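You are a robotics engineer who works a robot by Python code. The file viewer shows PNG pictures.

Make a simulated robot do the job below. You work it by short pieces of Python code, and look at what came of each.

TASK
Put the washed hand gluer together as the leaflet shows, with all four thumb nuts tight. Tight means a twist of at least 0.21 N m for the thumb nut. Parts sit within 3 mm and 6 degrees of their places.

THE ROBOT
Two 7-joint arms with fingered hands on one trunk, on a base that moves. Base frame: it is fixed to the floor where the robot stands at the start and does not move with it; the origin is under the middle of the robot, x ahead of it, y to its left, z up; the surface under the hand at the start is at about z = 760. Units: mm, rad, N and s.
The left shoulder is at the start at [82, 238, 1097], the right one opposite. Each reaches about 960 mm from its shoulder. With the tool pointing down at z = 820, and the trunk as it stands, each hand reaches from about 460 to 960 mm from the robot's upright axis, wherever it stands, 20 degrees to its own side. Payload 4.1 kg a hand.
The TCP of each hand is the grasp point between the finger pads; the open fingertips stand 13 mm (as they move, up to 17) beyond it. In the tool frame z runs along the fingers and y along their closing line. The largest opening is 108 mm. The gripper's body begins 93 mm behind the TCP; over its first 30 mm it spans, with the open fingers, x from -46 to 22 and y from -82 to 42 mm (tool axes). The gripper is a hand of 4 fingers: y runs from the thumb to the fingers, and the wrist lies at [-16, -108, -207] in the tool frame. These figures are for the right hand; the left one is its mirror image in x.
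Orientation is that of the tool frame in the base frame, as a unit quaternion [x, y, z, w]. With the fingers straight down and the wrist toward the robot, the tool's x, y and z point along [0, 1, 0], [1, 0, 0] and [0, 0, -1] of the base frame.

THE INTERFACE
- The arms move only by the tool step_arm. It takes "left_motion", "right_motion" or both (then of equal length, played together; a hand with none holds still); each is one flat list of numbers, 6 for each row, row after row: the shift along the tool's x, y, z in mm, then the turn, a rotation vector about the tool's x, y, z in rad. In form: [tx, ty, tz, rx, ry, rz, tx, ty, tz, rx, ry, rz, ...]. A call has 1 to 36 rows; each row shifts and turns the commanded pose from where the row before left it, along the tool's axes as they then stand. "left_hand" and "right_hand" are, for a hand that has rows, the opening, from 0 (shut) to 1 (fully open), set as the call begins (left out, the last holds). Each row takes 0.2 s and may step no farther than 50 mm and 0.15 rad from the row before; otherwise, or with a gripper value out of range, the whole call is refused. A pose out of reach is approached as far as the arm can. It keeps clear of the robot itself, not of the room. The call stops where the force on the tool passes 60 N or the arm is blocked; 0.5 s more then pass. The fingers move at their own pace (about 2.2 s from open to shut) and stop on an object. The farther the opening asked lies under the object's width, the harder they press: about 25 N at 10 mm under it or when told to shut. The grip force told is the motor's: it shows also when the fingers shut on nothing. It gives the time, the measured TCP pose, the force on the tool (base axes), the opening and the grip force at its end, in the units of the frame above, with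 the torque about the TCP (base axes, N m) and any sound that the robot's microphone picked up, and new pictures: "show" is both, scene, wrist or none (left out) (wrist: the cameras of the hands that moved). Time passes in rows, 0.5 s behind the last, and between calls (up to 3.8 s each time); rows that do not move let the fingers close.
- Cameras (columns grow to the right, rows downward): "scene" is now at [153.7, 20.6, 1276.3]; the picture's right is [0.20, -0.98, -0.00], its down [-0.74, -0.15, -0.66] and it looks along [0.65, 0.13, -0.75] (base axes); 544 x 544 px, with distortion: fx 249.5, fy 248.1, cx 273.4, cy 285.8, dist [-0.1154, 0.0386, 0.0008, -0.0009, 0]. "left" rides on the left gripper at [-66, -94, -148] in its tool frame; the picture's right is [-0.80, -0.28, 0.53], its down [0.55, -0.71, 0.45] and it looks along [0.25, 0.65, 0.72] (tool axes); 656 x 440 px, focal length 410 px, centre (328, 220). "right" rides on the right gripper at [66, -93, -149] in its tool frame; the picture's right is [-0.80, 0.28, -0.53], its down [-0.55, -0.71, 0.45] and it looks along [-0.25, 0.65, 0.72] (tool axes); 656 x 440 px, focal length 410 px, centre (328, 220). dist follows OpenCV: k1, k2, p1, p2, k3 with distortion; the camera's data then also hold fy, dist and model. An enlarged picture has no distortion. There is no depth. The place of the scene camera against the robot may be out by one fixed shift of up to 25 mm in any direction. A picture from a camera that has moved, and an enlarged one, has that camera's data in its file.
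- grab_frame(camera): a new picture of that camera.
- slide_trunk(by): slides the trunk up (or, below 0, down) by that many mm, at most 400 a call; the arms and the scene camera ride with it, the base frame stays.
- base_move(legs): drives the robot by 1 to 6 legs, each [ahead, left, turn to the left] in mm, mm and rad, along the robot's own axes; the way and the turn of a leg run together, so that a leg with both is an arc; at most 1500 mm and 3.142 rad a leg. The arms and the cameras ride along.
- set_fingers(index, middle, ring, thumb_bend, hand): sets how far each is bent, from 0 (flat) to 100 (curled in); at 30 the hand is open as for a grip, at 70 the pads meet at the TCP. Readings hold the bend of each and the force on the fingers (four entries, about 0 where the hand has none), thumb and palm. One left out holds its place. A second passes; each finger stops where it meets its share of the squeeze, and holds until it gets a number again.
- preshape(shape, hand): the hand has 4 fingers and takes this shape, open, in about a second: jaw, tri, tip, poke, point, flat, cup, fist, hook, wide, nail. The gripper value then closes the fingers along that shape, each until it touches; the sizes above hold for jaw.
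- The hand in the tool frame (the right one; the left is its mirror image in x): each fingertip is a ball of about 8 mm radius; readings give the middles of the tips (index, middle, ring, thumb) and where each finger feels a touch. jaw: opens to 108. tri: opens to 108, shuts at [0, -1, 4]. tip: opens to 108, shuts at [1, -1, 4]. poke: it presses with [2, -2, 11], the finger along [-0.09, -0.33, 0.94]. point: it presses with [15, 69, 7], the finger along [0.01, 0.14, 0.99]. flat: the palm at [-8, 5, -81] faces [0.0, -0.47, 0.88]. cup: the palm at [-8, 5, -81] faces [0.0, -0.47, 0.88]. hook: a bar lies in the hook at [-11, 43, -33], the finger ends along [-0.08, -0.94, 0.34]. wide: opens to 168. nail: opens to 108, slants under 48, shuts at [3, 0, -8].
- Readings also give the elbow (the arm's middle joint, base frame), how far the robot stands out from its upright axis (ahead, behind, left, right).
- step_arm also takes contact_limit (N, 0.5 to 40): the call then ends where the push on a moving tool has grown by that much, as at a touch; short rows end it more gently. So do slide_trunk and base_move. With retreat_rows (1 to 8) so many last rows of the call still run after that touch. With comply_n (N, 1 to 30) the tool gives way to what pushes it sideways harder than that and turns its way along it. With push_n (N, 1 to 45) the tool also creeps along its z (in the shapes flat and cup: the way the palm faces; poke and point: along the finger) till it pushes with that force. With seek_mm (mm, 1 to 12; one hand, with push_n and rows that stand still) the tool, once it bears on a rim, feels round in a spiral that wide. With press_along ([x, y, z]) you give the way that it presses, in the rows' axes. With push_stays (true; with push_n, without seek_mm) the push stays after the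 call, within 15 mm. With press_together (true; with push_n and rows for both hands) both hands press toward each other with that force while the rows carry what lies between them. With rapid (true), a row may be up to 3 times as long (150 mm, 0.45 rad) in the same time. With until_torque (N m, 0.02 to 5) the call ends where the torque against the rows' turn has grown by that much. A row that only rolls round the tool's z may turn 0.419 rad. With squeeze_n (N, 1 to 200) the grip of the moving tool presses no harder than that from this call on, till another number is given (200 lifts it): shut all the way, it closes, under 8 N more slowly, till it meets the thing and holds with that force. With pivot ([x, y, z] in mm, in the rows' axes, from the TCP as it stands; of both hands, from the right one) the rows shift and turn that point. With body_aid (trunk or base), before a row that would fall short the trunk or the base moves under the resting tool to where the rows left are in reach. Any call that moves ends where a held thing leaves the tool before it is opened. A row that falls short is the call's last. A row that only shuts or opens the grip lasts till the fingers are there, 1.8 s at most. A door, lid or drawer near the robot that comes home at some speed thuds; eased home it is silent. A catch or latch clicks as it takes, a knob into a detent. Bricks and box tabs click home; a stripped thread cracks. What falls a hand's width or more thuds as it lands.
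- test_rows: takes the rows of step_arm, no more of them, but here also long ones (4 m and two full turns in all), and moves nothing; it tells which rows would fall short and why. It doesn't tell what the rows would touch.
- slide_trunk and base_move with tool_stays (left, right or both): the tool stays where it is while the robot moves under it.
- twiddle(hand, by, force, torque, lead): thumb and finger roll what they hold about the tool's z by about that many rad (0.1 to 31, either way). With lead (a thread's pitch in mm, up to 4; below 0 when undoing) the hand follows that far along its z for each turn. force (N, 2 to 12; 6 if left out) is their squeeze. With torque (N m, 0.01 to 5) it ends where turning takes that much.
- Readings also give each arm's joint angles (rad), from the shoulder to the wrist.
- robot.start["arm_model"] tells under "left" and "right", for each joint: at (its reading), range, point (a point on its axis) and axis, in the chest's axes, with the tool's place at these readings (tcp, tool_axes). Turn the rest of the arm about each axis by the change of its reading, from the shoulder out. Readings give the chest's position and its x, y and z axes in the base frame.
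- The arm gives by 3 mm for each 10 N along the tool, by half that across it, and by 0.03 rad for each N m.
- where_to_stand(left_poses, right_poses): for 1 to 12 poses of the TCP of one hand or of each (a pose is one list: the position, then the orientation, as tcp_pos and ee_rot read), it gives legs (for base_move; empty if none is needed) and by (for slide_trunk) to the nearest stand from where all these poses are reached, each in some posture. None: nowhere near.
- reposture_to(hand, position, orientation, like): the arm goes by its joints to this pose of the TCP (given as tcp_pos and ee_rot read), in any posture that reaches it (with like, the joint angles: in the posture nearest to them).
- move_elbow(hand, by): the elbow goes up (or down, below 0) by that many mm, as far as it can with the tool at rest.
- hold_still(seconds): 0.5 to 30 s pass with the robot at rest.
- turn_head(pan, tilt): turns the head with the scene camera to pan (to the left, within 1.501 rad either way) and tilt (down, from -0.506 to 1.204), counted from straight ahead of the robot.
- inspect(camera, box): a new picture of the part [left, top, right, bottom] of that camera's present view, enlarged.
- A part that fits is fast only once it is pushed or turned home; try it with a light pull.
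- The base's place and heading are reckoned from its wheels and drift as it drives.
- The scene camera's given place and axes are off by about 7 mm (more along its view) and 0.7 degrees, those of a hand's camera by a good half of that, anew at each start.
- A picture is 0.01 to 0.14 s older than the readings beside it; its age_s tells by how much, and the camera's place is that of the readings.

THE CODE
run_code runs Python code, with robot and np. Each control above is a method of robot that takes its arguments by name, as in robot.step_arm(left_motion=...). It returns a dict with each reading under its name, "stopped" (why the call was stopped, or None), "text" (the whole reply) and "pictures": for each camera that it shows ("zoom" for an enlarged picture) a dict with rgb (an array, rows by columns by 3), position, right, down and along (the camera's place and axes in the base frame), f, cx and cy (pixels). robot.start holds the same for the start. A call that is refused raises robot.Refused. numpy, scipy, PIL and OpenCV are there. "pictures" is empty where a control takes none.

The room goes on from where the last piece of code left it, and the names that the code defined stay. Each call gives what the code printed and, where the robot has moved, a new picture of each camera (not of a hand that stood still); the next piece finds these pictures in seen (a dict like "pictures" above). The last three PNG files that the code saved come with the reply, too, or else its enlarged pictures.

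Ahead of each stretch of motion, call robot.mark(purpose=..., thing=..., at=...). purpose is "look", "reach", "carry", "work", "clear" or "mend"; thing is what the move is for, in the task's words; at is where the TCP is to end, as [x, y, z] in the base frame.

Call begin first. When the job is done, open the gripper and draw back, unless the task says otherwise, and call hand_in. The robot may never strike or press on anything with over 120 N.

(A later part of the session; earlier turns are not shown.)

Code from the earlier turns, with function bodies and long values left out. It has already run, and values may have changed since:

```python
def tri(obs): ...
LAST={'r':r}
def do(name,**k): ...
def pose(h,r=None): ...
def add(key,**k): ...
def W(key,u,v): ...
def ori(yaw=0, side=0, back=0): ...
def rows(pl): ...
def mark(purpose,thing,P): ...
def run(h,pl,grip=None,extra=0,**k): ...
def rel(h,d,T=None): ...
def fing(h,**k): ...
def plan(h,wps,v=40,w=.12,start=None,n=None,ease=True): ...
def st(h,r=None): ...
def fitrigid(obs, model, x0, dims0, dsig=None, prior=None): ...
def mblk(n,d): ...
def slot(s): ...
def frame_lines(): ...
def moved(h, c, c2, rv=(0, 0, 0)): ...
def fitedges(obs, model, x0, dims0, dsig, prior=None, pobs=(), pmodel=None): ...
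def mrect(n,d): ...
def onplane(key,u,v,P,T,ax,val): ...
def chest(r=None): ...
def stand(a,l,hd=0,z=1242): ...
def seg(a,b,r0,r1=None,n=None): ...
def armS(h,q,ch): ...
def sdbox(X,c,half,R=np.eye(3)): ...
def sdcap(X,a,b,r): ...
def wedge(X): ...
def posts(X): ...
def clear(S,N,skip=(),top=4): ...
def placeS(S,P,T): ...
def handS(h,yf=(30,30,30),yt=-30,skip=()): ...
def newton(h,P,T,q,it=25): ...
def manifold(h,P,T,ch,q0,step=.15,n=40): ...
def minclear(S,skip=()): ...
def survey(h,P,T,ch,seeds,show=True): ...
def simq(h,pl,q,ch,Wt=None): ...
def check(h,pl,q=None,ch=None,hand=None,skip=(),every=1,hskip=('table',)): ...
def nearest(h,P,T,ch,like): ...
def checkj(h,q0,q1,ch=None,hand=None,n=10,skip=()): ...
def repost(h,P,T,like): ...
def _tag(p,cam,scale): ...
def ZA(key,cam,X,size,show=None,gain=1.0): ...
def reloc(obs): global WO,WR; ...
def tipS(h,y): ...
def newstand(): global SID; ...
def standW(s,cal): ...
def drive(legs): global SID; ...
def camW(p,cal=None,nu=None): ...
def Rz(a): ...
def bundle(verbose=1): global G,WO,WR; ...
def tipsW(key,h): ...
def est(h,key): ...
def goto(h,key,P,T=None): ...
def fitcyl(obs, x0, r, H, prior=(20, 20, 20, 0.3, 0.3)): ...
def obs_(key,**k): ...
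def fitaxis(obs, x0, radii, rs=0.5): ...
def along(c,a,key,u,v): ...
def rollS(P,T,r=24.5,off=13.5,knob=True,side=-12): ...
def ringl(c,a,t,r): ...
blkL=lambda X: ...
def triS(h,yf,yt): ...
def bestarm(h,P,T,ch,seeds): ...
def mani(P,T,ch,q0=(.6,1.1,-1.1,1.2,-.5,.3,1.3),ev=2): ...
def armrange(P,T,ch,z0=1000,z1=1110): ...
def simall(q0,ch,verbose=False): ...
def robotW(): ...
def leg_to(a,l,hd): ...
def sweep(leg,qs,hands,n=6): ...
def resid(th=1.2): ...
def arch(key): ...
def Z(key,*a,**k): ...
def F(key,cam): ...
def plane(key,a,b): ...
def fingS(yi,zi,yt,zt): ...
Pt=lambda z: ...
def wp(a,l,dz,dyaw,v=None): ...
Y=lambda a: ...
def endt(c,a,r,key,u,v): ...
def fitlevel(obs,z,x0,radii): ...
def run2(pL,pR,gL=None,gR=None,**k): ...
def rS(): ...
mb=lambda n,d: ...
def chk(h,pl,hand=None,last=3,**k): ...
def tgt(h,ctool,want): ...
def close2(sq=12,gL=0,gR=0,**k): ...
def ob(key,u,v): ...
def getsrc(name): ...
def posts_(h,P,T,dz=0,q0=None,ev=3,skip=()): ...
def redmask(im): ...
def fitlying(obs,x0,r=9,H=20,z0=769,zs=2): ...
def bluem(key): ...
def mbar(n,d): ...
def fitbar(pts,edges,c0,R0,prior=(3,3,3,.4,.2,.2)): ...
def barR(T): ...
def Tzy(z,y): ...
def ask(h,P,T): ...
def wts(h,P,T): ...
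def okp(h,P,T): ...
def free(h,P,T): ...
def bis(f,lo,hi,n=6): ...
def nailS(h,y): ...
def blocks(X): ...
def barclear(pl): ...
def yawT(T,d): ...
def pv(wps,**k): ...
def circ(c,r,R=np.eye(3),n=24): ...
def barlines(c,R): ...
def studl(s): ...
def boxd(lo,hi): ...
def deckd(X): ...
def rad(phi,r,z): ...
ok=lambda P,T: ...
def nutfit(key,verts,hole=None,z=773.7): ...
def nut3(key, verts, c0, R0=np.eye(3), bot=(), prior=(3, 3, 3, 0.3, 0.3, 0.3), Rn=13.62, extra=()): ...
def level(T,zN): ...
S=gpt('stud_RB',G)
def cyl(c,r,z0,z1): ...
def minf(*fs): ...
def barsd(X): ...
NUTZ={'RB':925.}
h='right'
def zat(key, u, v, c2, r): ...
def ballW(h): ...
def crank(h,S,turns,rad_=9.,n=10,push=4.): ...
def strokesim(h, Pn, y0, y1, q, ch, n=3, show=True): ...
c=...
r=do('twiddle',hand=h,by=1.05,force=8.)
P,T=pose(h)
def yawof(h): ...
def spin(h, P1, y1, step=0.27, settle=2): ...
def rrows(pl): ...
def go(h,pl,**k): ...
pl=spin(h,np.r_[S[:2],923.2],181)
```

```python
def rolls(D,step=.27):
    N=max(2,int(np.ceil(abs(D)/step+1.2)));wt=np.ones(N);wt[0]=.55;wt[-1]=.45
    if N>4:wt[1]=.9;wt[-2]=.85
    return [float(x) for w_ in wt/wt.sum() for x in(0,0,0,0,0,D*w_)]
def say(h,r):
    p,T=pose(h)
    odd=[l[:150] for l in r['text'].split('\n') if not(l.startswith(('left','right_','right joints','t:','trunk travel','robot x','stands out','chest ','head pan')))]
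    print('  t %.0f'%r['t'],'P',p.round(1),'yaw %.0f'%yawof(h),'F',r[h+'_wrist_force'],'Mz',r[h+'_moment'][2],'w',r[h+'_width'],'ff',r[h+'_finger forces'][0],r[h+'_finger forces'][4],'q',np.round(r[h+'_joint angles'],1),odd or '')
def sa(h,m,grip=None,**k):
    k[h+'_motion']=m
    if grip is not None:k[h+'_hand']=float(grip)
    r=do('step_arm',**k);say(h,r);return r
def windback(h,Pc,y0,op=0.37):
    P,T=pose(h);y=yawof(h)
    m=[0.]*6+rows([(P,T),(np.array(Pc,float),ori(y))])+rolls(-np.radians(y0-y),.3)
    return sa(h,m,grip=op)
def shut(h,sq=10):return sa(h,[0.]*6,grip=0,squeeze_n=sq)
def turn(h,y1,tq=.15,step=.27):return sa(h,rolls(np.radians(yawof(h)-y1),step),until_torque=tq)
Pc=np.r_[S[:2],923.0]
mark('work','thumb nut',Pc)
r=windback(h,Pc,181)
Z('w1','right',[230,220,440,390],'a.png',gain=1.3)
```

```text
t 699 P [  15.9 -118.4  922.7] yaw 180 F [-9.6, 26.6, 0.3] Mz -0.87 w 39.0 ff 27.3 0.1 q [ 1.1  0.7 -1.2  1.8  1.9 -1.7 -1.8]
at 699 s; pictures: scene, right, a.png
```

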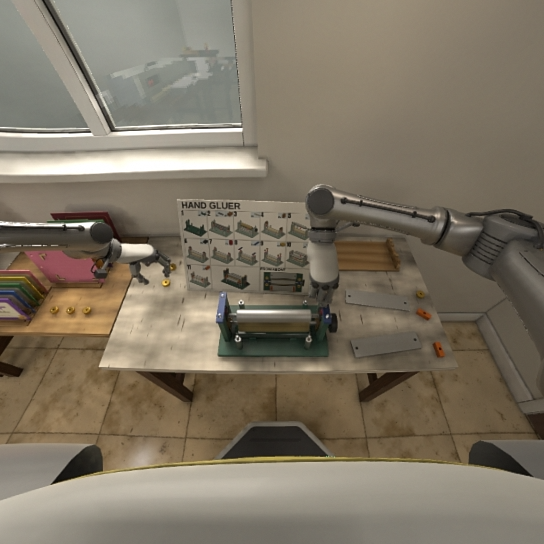

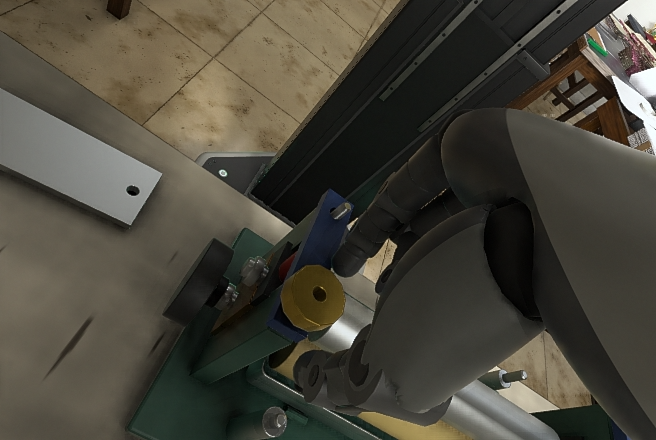

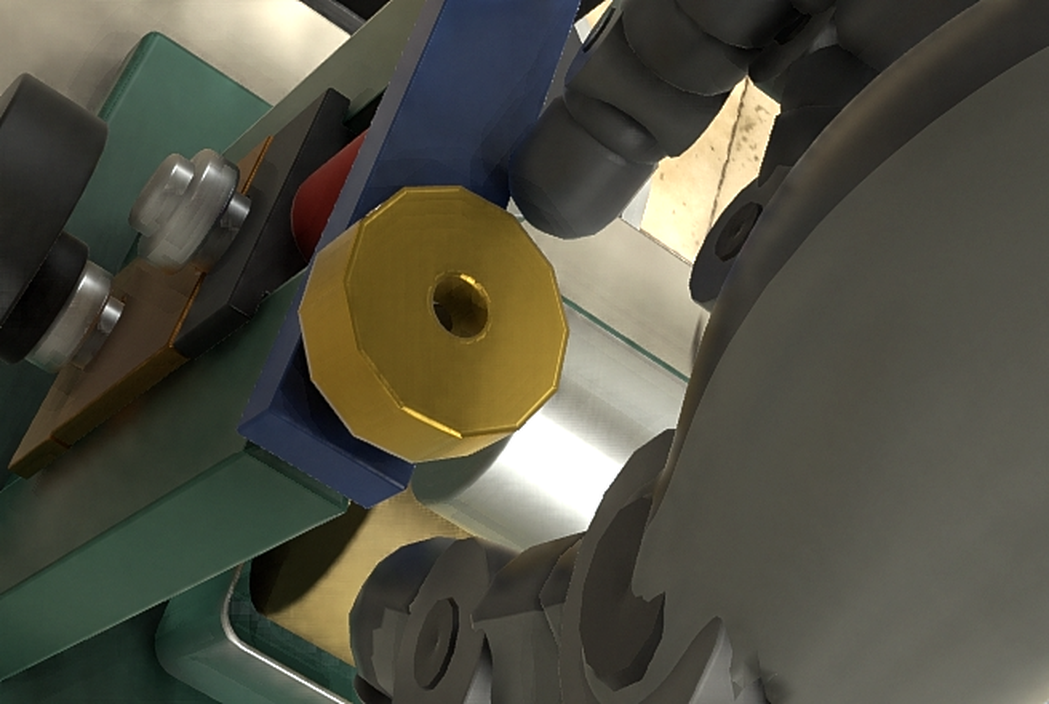

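```python
P,T=pose(h);r=LAST['r'];print(r['right_touch'],[P+T@np.array(t) for t in r['right_touch'] if t is not None],r['right_fingertips'][0])
mark('mend','thumb nut',Pc)
r=sa(h,rolls(np.radians(30),.2))
P,T=pose(h)
ZA('g1','scene',np.array([-12,142,905.]),90,'b.png')
ZA('g2','scene',np.array([-12,-122,905.]),90,'c.png')
Z('w1','right',[230,220,440,390],'a.png',gain=1.3)
```

```text
[[0.7, 30.2, 12.8], None, None, None] [array([ -14.26, -118.83,  909.82])] [-1.8, 29.0, 5.0]
  t 700 P [  15.2 -130.2  921.7] yaw 151 F [0.3, -0.4, 0.7] Mz 0.01 w 39.0 ff 0.8 0.0 q [ 1.   0.8 -1.1  1.8  1.9 -1.5 -1.5]
at 701 s; pictures: scene, right, b.png, c.png, a.png
```

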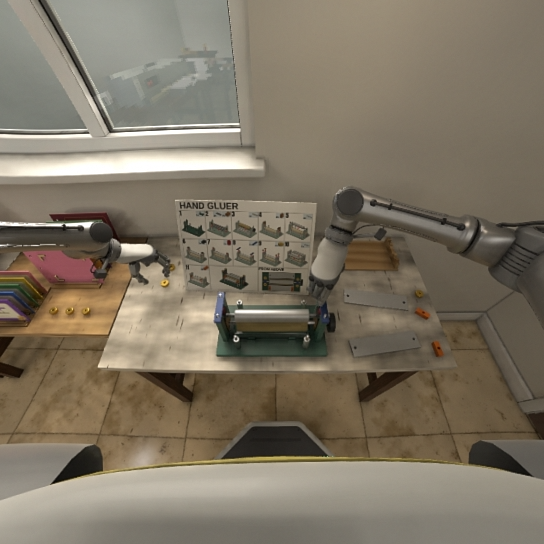

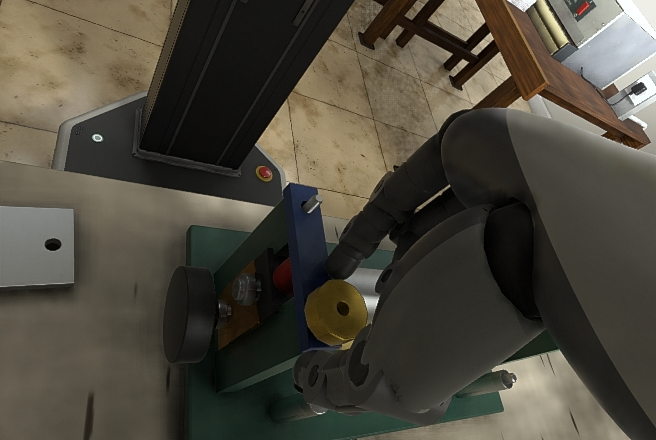

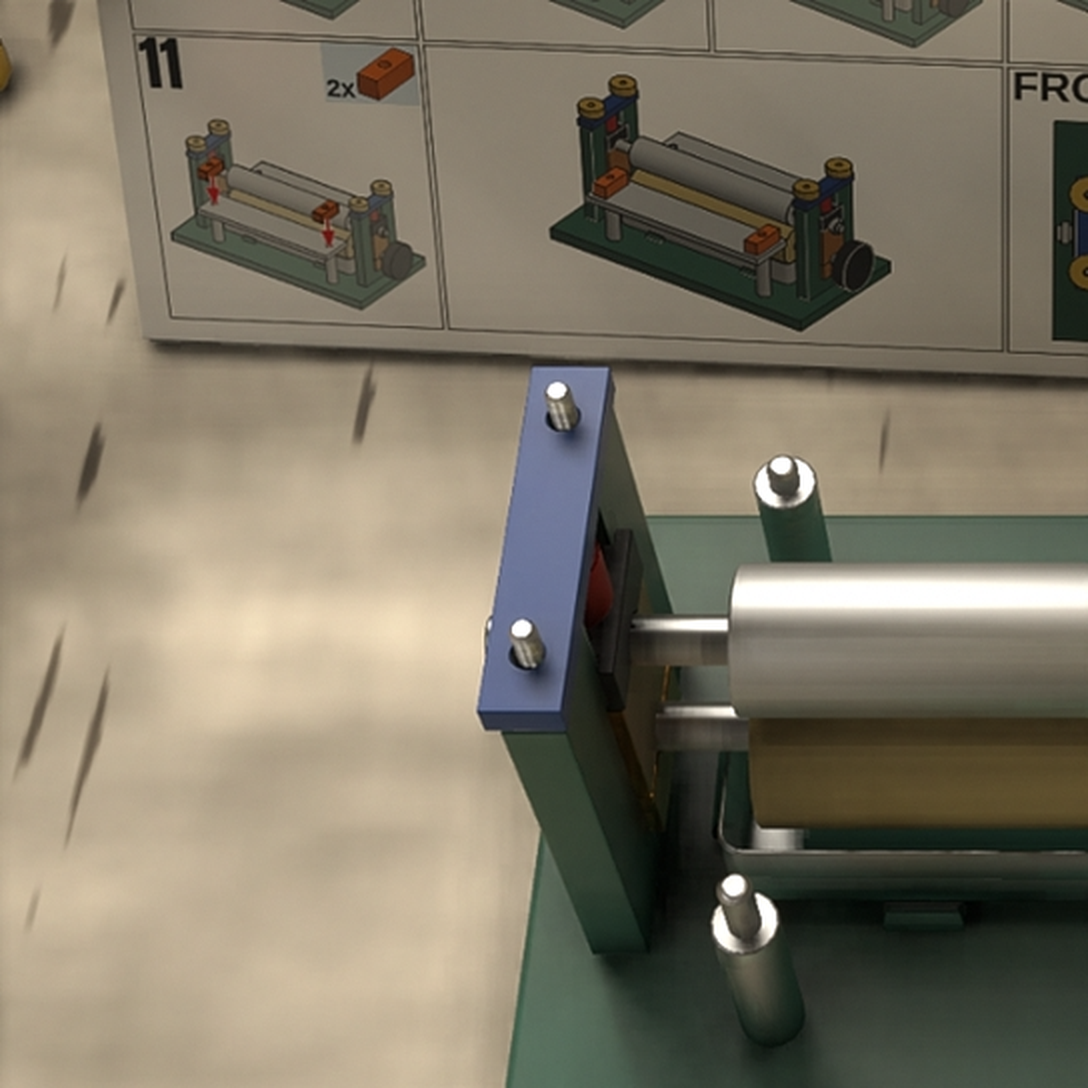

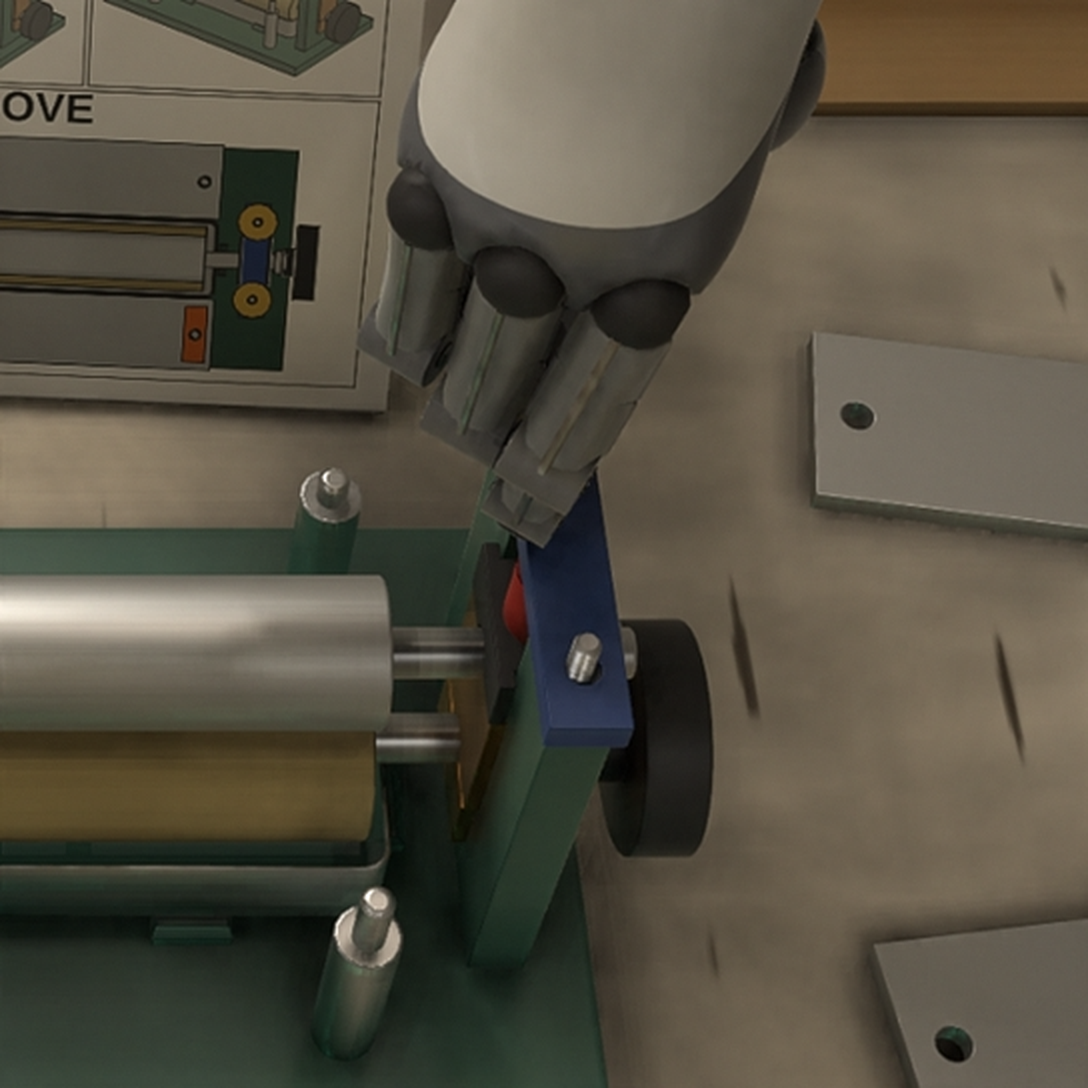

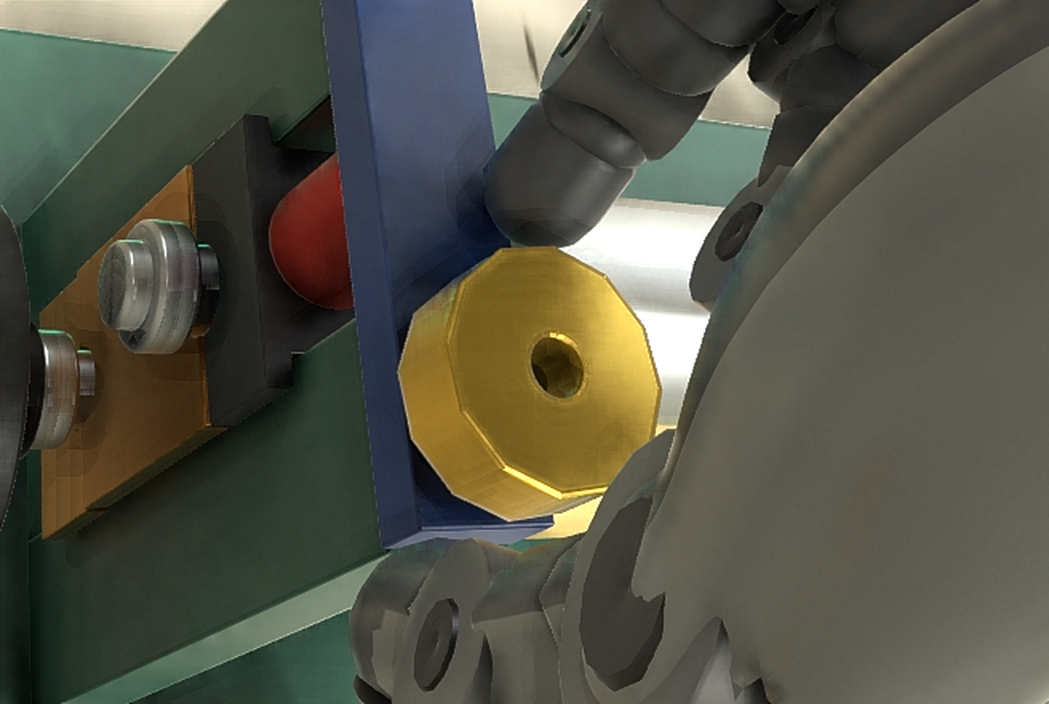

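```python
Z('w2','right',[240,165,370,252],'a.png',gain=1.6)
ZA('g3','scene',np.array([-40,-127,908.]),40,'b.png',gain=1.3)
```

```text
at 701 s; pictures: a.png, b.png
```

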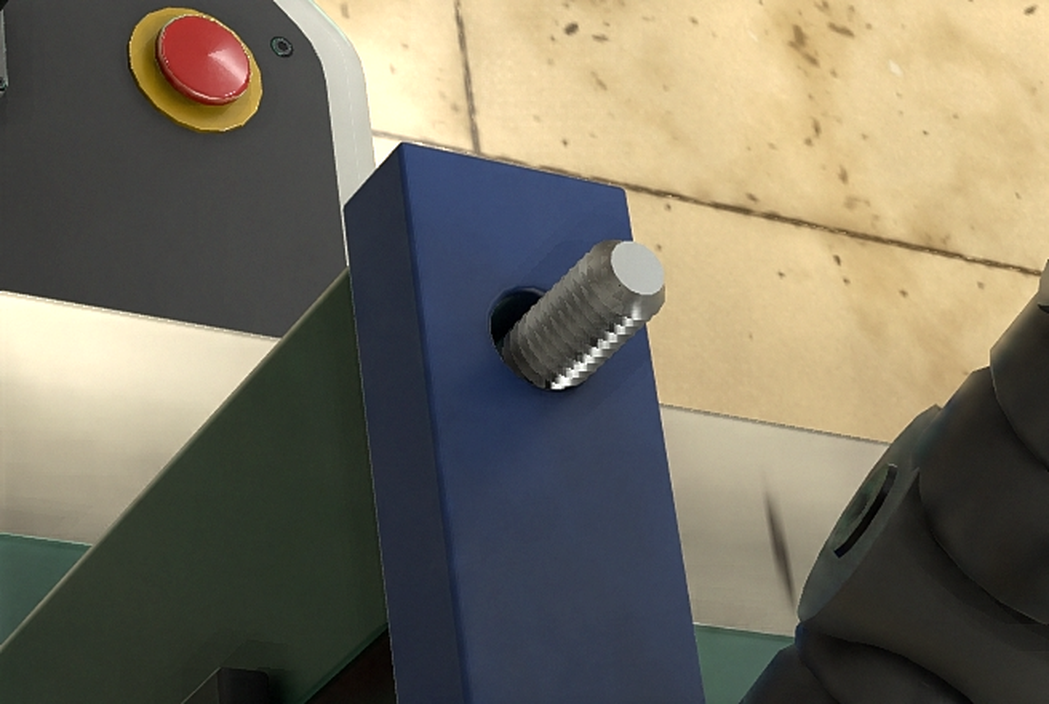

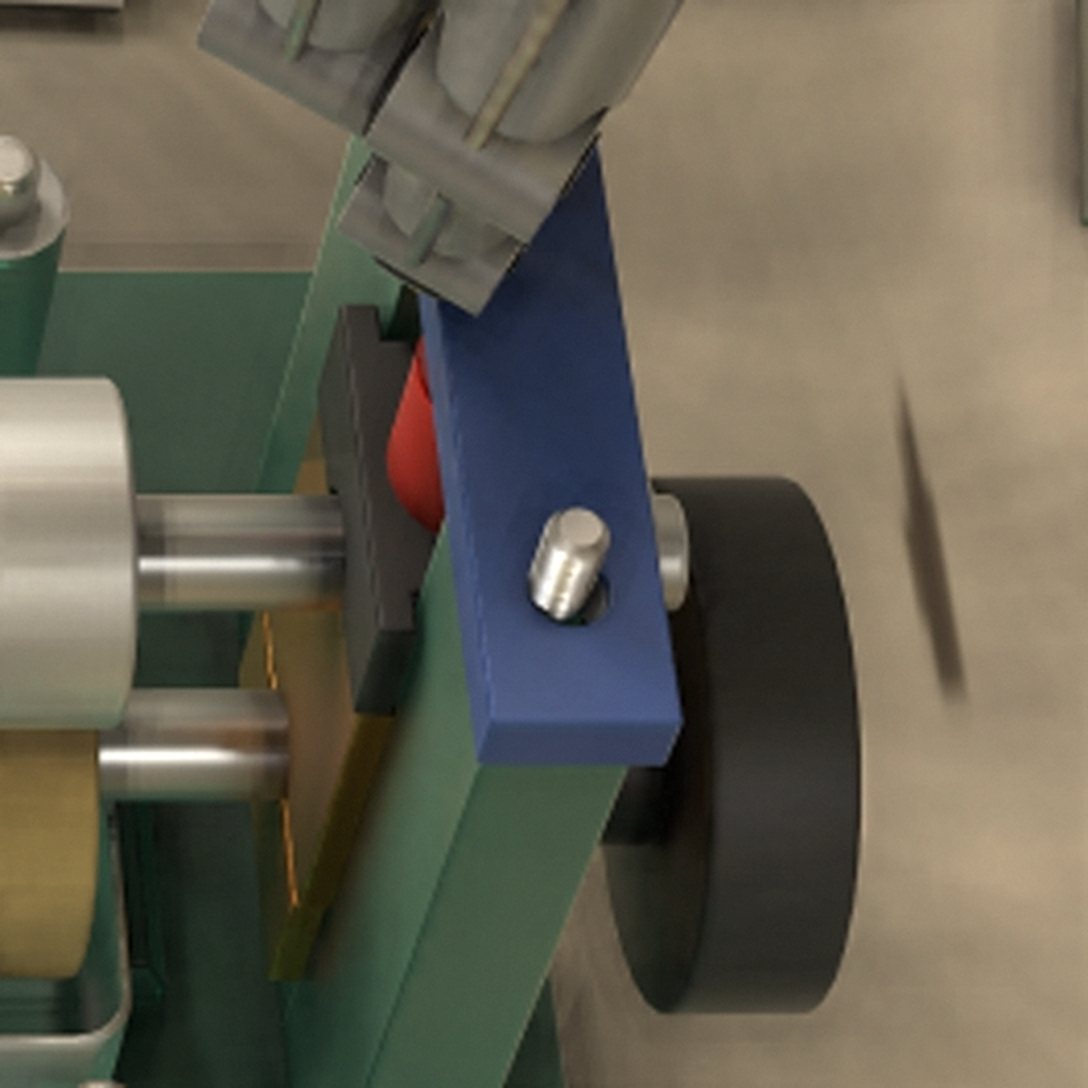

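```python
for n,a,b in(('stud',(637,266),(582,527)),('right corner',(401,143),(682,719)),('left corner',(624,188),(491,722)),('right bottom',(344,207),(666,764))):
    print(n,tri([W('w2',*a),W('g3',*b)]))
P,T=pose(h);r=LAST['r'];print(r['right_touch'],[P+T@np.array(t) for t in r['right_touch'] if t is not None])
c,R=nut3('w1',[(507,248),(554,248),(605,277),(644,328),(659,390),(649,447),(559,497),(504,466),(462,411),(448,345),(466,283)],S+[0,0,5],bot=[(398,374),(413,440),(453,494),(507,521)],extra=[('w1',558,366,2)],prior=(1,1,3,.3,.3,.3))
print(T.T@(c-P))
```

```text
stud (array([ -43.61, -126.88,  918.44]), [0.06338620579828771, 0.06338620579830016])
right corner (array([ -57.93, -136.33,  907.26]), [0.03191639547158669, 0.03191639547157821])
left corner (array([ -58.04, -118.52,  907.07]), [0.035870297056564394, 0.03587029705656098])
right bottom (array([ -58.15, -136.3 ,  898.58]), [0.1456595068976448, 0.14565950689764673])
[[3.7, 28.1, 13.0], None, None, None] [array([ -11.14, -119.76,  908.66])]
nut top [  17.09 -128.21  924.49] tilt [-0.8  0.7] vertex ang 20.3 sd [0.1  0.23 0.32] [0.3 0.3 0.2] rms 1.29
[-2.7  -0.69 -2.8 ]
at 701 s; pictures: none, as the robot has not moved
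```

```python
P,T=pose(h)
Pc=np.r_[S[:2]+[0.5,-0.2],924.0]
mark('work','thumb nut',Pc)
r=sa(h,rows([(P,T),(Pc,ori(155))])+[0.]*6)
r=shut(h,9)
print(r['right_fingertips'],r['right_touch'])
```

```text
t 701 P [  16.8 -127.1  924.6] yaw 155 F [0.3, -0.6, 0.3] Mz -0.02 w 40.0 ff 0.0 0.1 q [ 1.   0.8 -1.1  1.8  1.9 -1.6 -1.5] 
  t 704 P [  16.8 -127.1  924.5] yaw 155 F [-2.2, 1.7, 0.1] Mz 0.01 w 25.3 ff 8.3 6.9 q [ 1.   0.8 -1.1  1.8  1.9 -1.6 -1.5] 
[[-0.2, 19.1, 4.2], [-8.8, -3.1, -63.1], [-27.3, -5.2, -70.3], [-1.6, -19.8, 2.8]] [[0.2, 14.2, 4.3], None, None, [-0.2, -13.1, 3.1]]
at 704 s; pictures: scene, right
```

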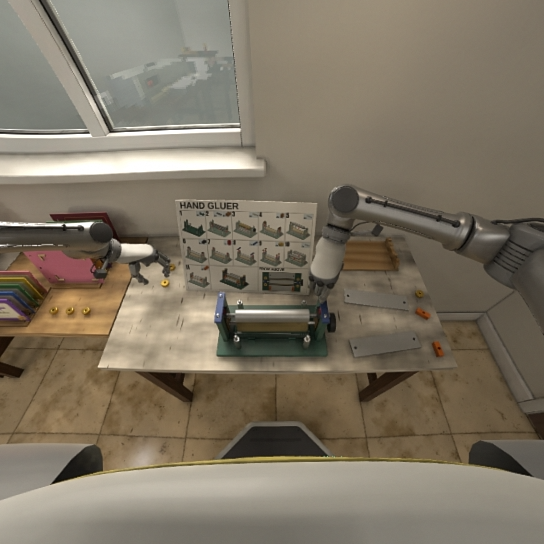

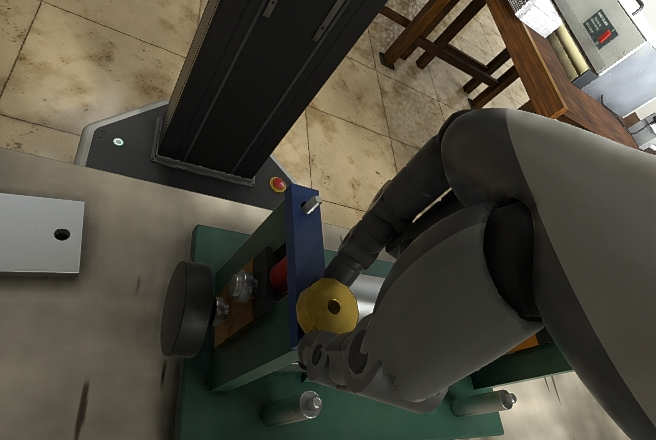

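```python
r=turn(h,5,tq=.13,step=.22)
print(r['right_fingertips'],r['right_touch'])
Z('w1','right',[230,220,440,390],'a.png',gain=1.3)
```

```text
t 707 P [  16.4 -129.5  924. ] yaw 6 F [-1.1, 0.1, 1.1] Mz 0.02 w 21.9 ff 7.3 8.0 q [ 0.4  0.7 -1.   2.3  0.2 -1.6  1.1] 
[[0.4, 18.0, 4.5], [-8.8, -3.1, -63.1], [-26.6, -3.6, -70.6], [-0.6, -18.4, 3.0]] [[1.1, 12.9, 3.5], None, None, [-0.3, -12.3, 3.0]]
at 707 s; pictures: scene, right, a.png
```

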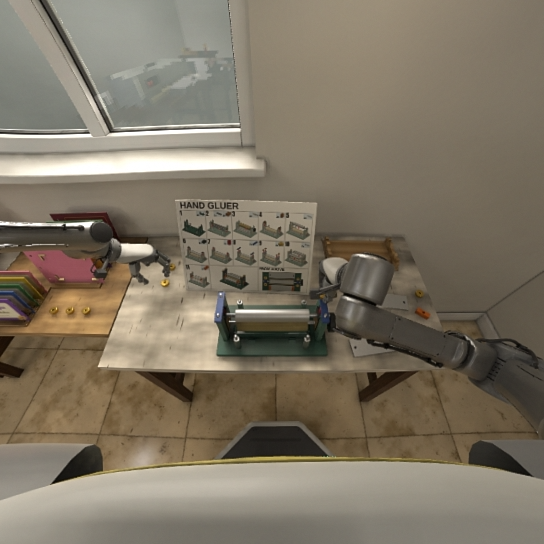

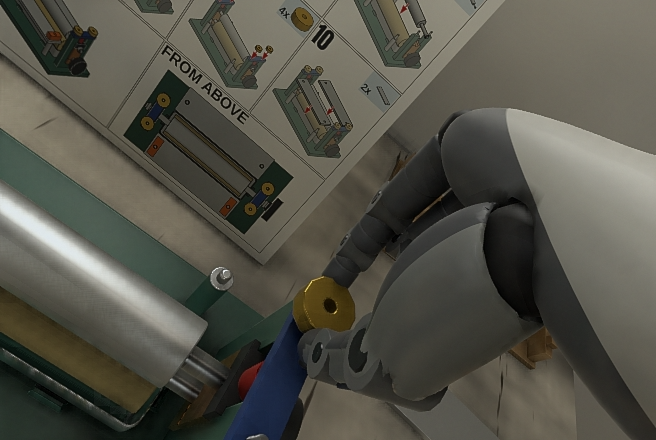

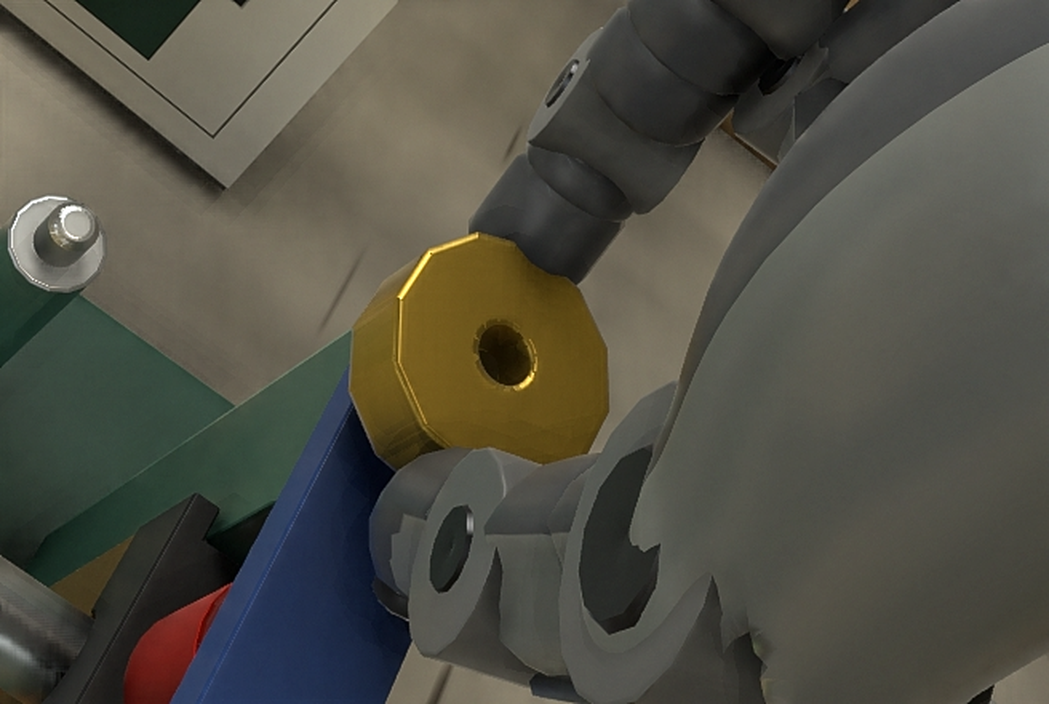

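```python
def windback(h,y0,op=0.36,dz=0):
    y=yawof(h)
    m=[0.]*6+[0,0,float(dz),0,0,0.]+rolls(-np.radians(y0-y),.3)
    return sa(h,m,grip=op,until_torque=.2)
def strokes(h,n,y0,y1,tq=.12,sq=9,dz=0.):
    for k in range(n):
        r=windback(h,y0,dz=dz)
        if r['stopped'] or abs(yawof(h)-y0)>4 or max(r[h+'_finger forces'])>2:print('windback trouble');return r
        r=shut(h,sq)
        if r[h+'_width']<19:print('grip trouble');return r
        r=turn(h,y1,tq=tq,step=.25)
        if r['stopped'] or abs(yawof(h)-y1)>4 or r[h+'_width']<19:return r
    return r
r=strokes(h,2,184,4)
print(r['right_fingertips'],r['right_touch'])
Z('w1','right',[230,220,440,390],'a.png',gain=1.3)
```

```text
t 711 P [  16.6 -127.9  924.7] yaw 184 F [-0.4, -0.2, -0.5] Mz -0.03 w 37.0 ff 0.0 0.0 q [ 1.1  0.7 -1.2  1.8  1.9 -1.8 -1.9] 
  t 713 P [  16.  -127.5  924.9] yaw 184 F [-3.5, -1.2, 0.2] Mz 0.0 w 20.0 ff 10.7 7.7 q [ 1.1  0.7 -1.2  1.8  1.9 -1.8 -1.9] 
  t 716 P [  18.7 -126.7  924.3] yaw 4 F [-0.1, 4.3, -0.4] Mz 0.03 w 19.4 ff 10.1 8.3 q [ 0.5  0.7 -1.   2.3  0.2 -1.7  1.2] 
  t 721 P [  16.8 -126.7  923.9] yaw 184 F [-0.3, -0.6, -1.4] Mz 0.0 w 38.6 ff 0.0 0.0 q [ 1.1  0.7 -1.2  1.8  1.9 -1.7 -1.9] 
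  t 722 P [  16.7 -128.2  925.3] yaw 184 F [-2.7, -0.6, 0.2] Mz 0.0 w 20.2 ff 9.4 7.0 q [ 1.1  0.7 -1.2  1.8  1.9 -1.7 -1.9] 
  t 725 P [  17.3 -128.5  924.6] yaw 4 F [1.2, 2.3, 0.3] Mz 0.02 w 19.0 ff 9.7 7.7 q [ 0.5  0.7 -1.   2.3  0.2 -1.7  1.2] 
[[0.2, 17.3, 5.7], [-9.0, -3.7, -63.7], [-26.8, -5.1, -70.9], [-1.3, -20.0, 3.3]] [[0.6, 11.6, 5.3], None, None, [0.1, -13.2, 3.4]]
at 725 s; pictures: scene, right, a.png
```

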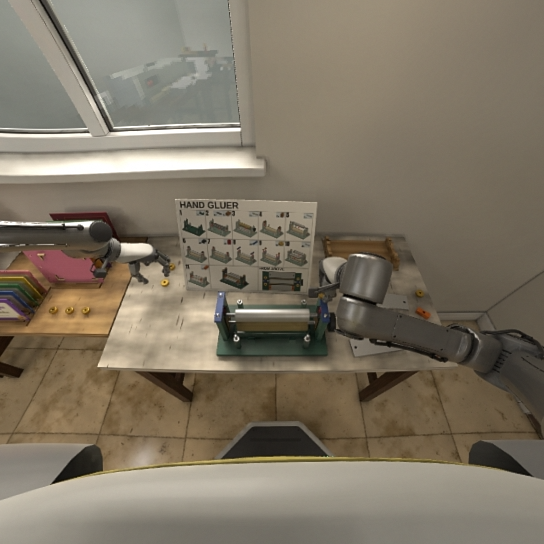

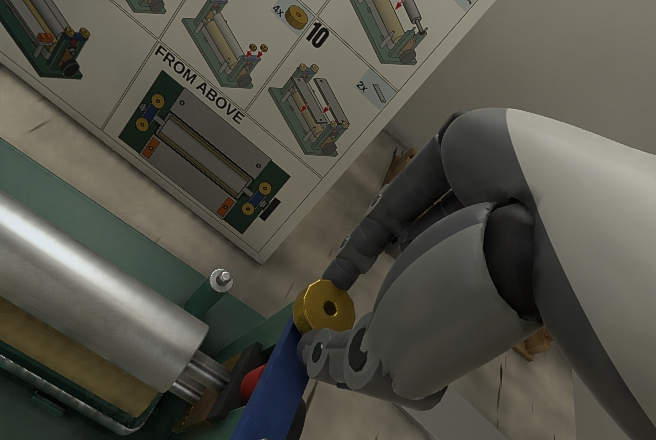

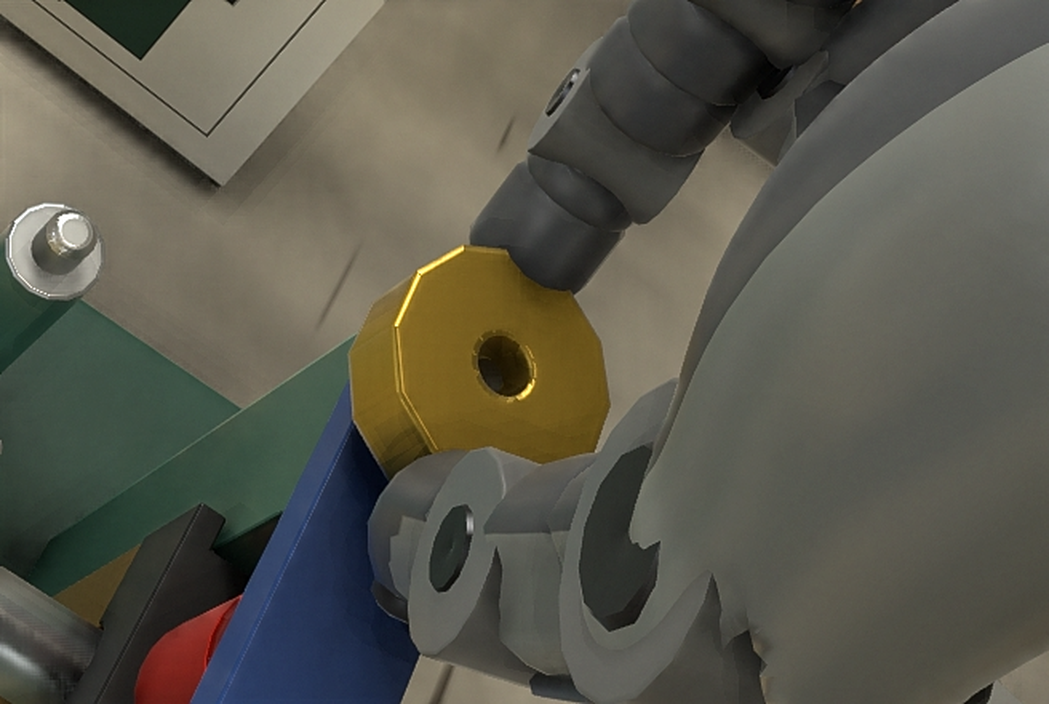

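```python
NUTZ['RB']=922.
P,T=pose(h)
N2=np.array([114,-506,773.7]);TN=ori(55);PH=N2+[0,0,40]
pl=plan(h,[(P+[0,0,22],T,12),(P+[25,-70,35],ori(20),35),((95,-420,890),TN),(PH,TN,25)],v=45)
q=chk(h,pl,hand=tipS(h,30),hskip=())
mark('reach','thumb nut',PH)
r=run(h,[pl[0]]*3+pl,grip=0.42)
ZA('n2a','right',N2,70,'a.png',gain=1.3)
ZA('br','scene',np.array([-12,-127,910.]),60,'b.png')
```

```text
right 18 rows; min lim 0.12 min clear [(6, 'thumb', 'bars', '0'), (7, 'thumb', 'nuts', '1')] q_end [ 0.51  1.16 -0.75  1.32  1.89 -0.88 -1.09]
right t 731.5 P [ 113.89 -506.79  815.  ] F [ 0.52 -0.79 -1.  ] M [ 0.   -0.02 -0.05] w 44.2 grip 0.0 ff [0.0, 0.0, 0.0, 0.1, 0.0, 0.1]
   q [0.518, 1.164, -0.761, 1.325, 1.894, -0.869, -1.082] elbow [-252.29 -570.9  1165.1 ] chest z 1288.0
   err [-0.11 -0.79  1.3 ] rot deg [-0.16 -0.04  0.02]
    ["right joints allow a turn about the tool's z of: [0.349, -1.047]"]
at 732 s; pictures: scene, right, a.png, b.png
```

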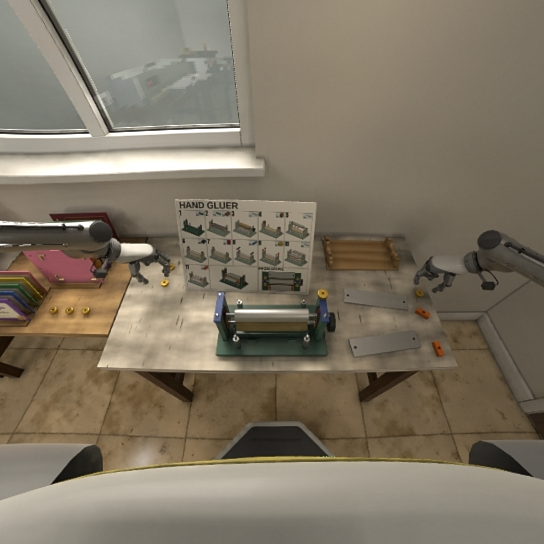

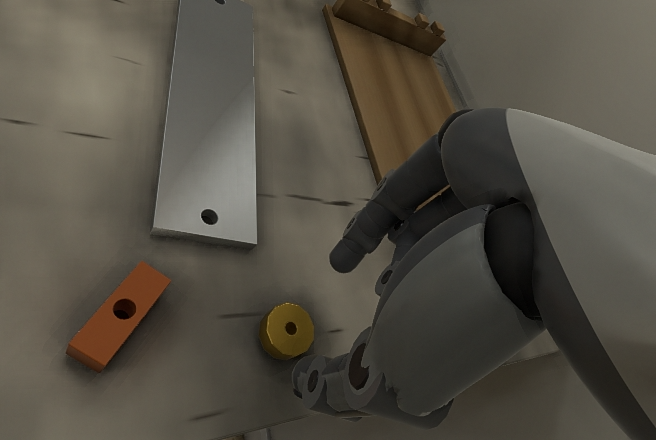

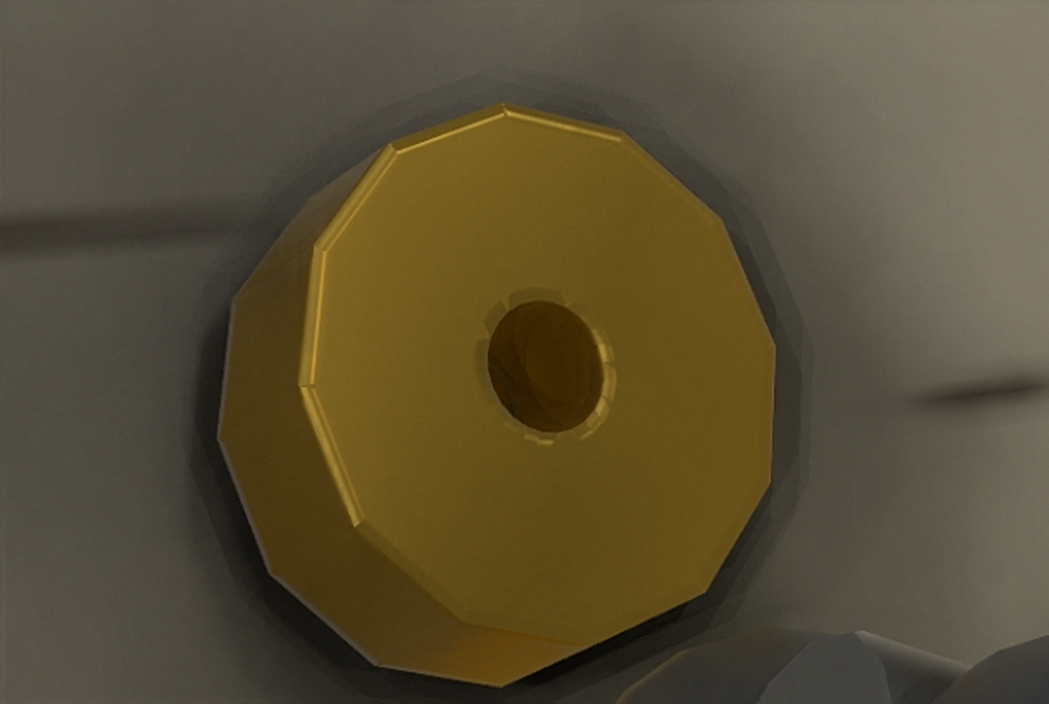

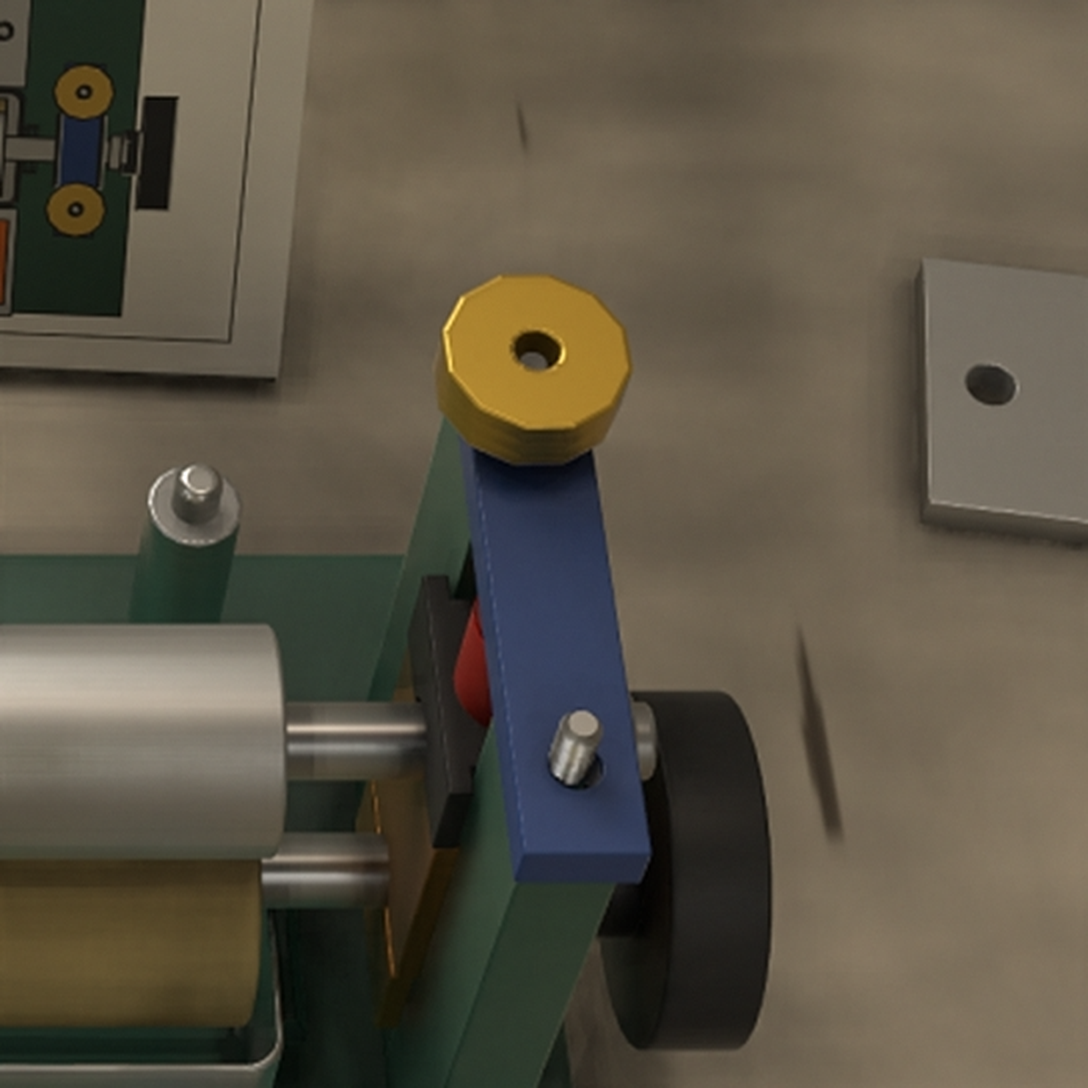

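```python
Z('or1a','right',[30,240,210,385],'b.png',gain=1.5);Z('p1e','right',[110,160,300,270],'c.png',gain=1.3)
x=nutfit('n2a',[(505,108),(622,136),(719,222),(773,348),(770,484),(704,592),(585,642),(464,620),(358,523),(308,386),(320,249),(394,149)],(546,365))
yaw=(np.degrees(x[3])+15)%30;yaw+=30*np.round((55-yaw)/30)
TN=ori(yaw);P,T=pose(h);PN=np.r_[x[:2],774.0]-TN@[-0.4,-0.5,0]
print(yaw)
mark('reach','thumb nut',PN)
pl=plan(h,[(PN+[0,0,14],TN,7),(PN,TN,4)])
r=run(h,pl,contact_limit=4)
print(r['right_fingertips'])
Z('n2c','right',[250,230,430,360],'a.png',gain=1.5)
```

```text
centre [ 114.9 -506.5] hole [ 114.9 -506.4] R 13.83 flat normal 12.793058038983627 rms 0.11
42.79305803898363
right t 734.1 P [ 114.72 -504.2   773.  ] F [0.46 0.78 0.3 ] M [ 0.01 -0.04  0.02] w 44.2 grip 0.0 ff [0.3, 0.0, 0.1, 0.0, 0.1, 0.0]
   q [0.469, 1.129, -0.808, 1.339, 1.778, -0.672, -0.85] elbow [-258.14 -566.83 1144.7 ] chest z 1288.3
   right_touch [[4.1, 32.7, 14.6], None, None, None]
   err [-0.26  1.67 -1.  ] rot deg [ 0.16  0.03 -0.06]
    ["right joints allow a turn about the tool's z of: [0.175, -0.873]"]
[[0.0, 30.3, 4.9], [-9.6, -4.2, -51.3], [-27.4, -8.3, -60.3], [-2.8, -31.5, 3.2]]
at 734 s; pictures: scene, right, b.png, c.png, a.png
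```

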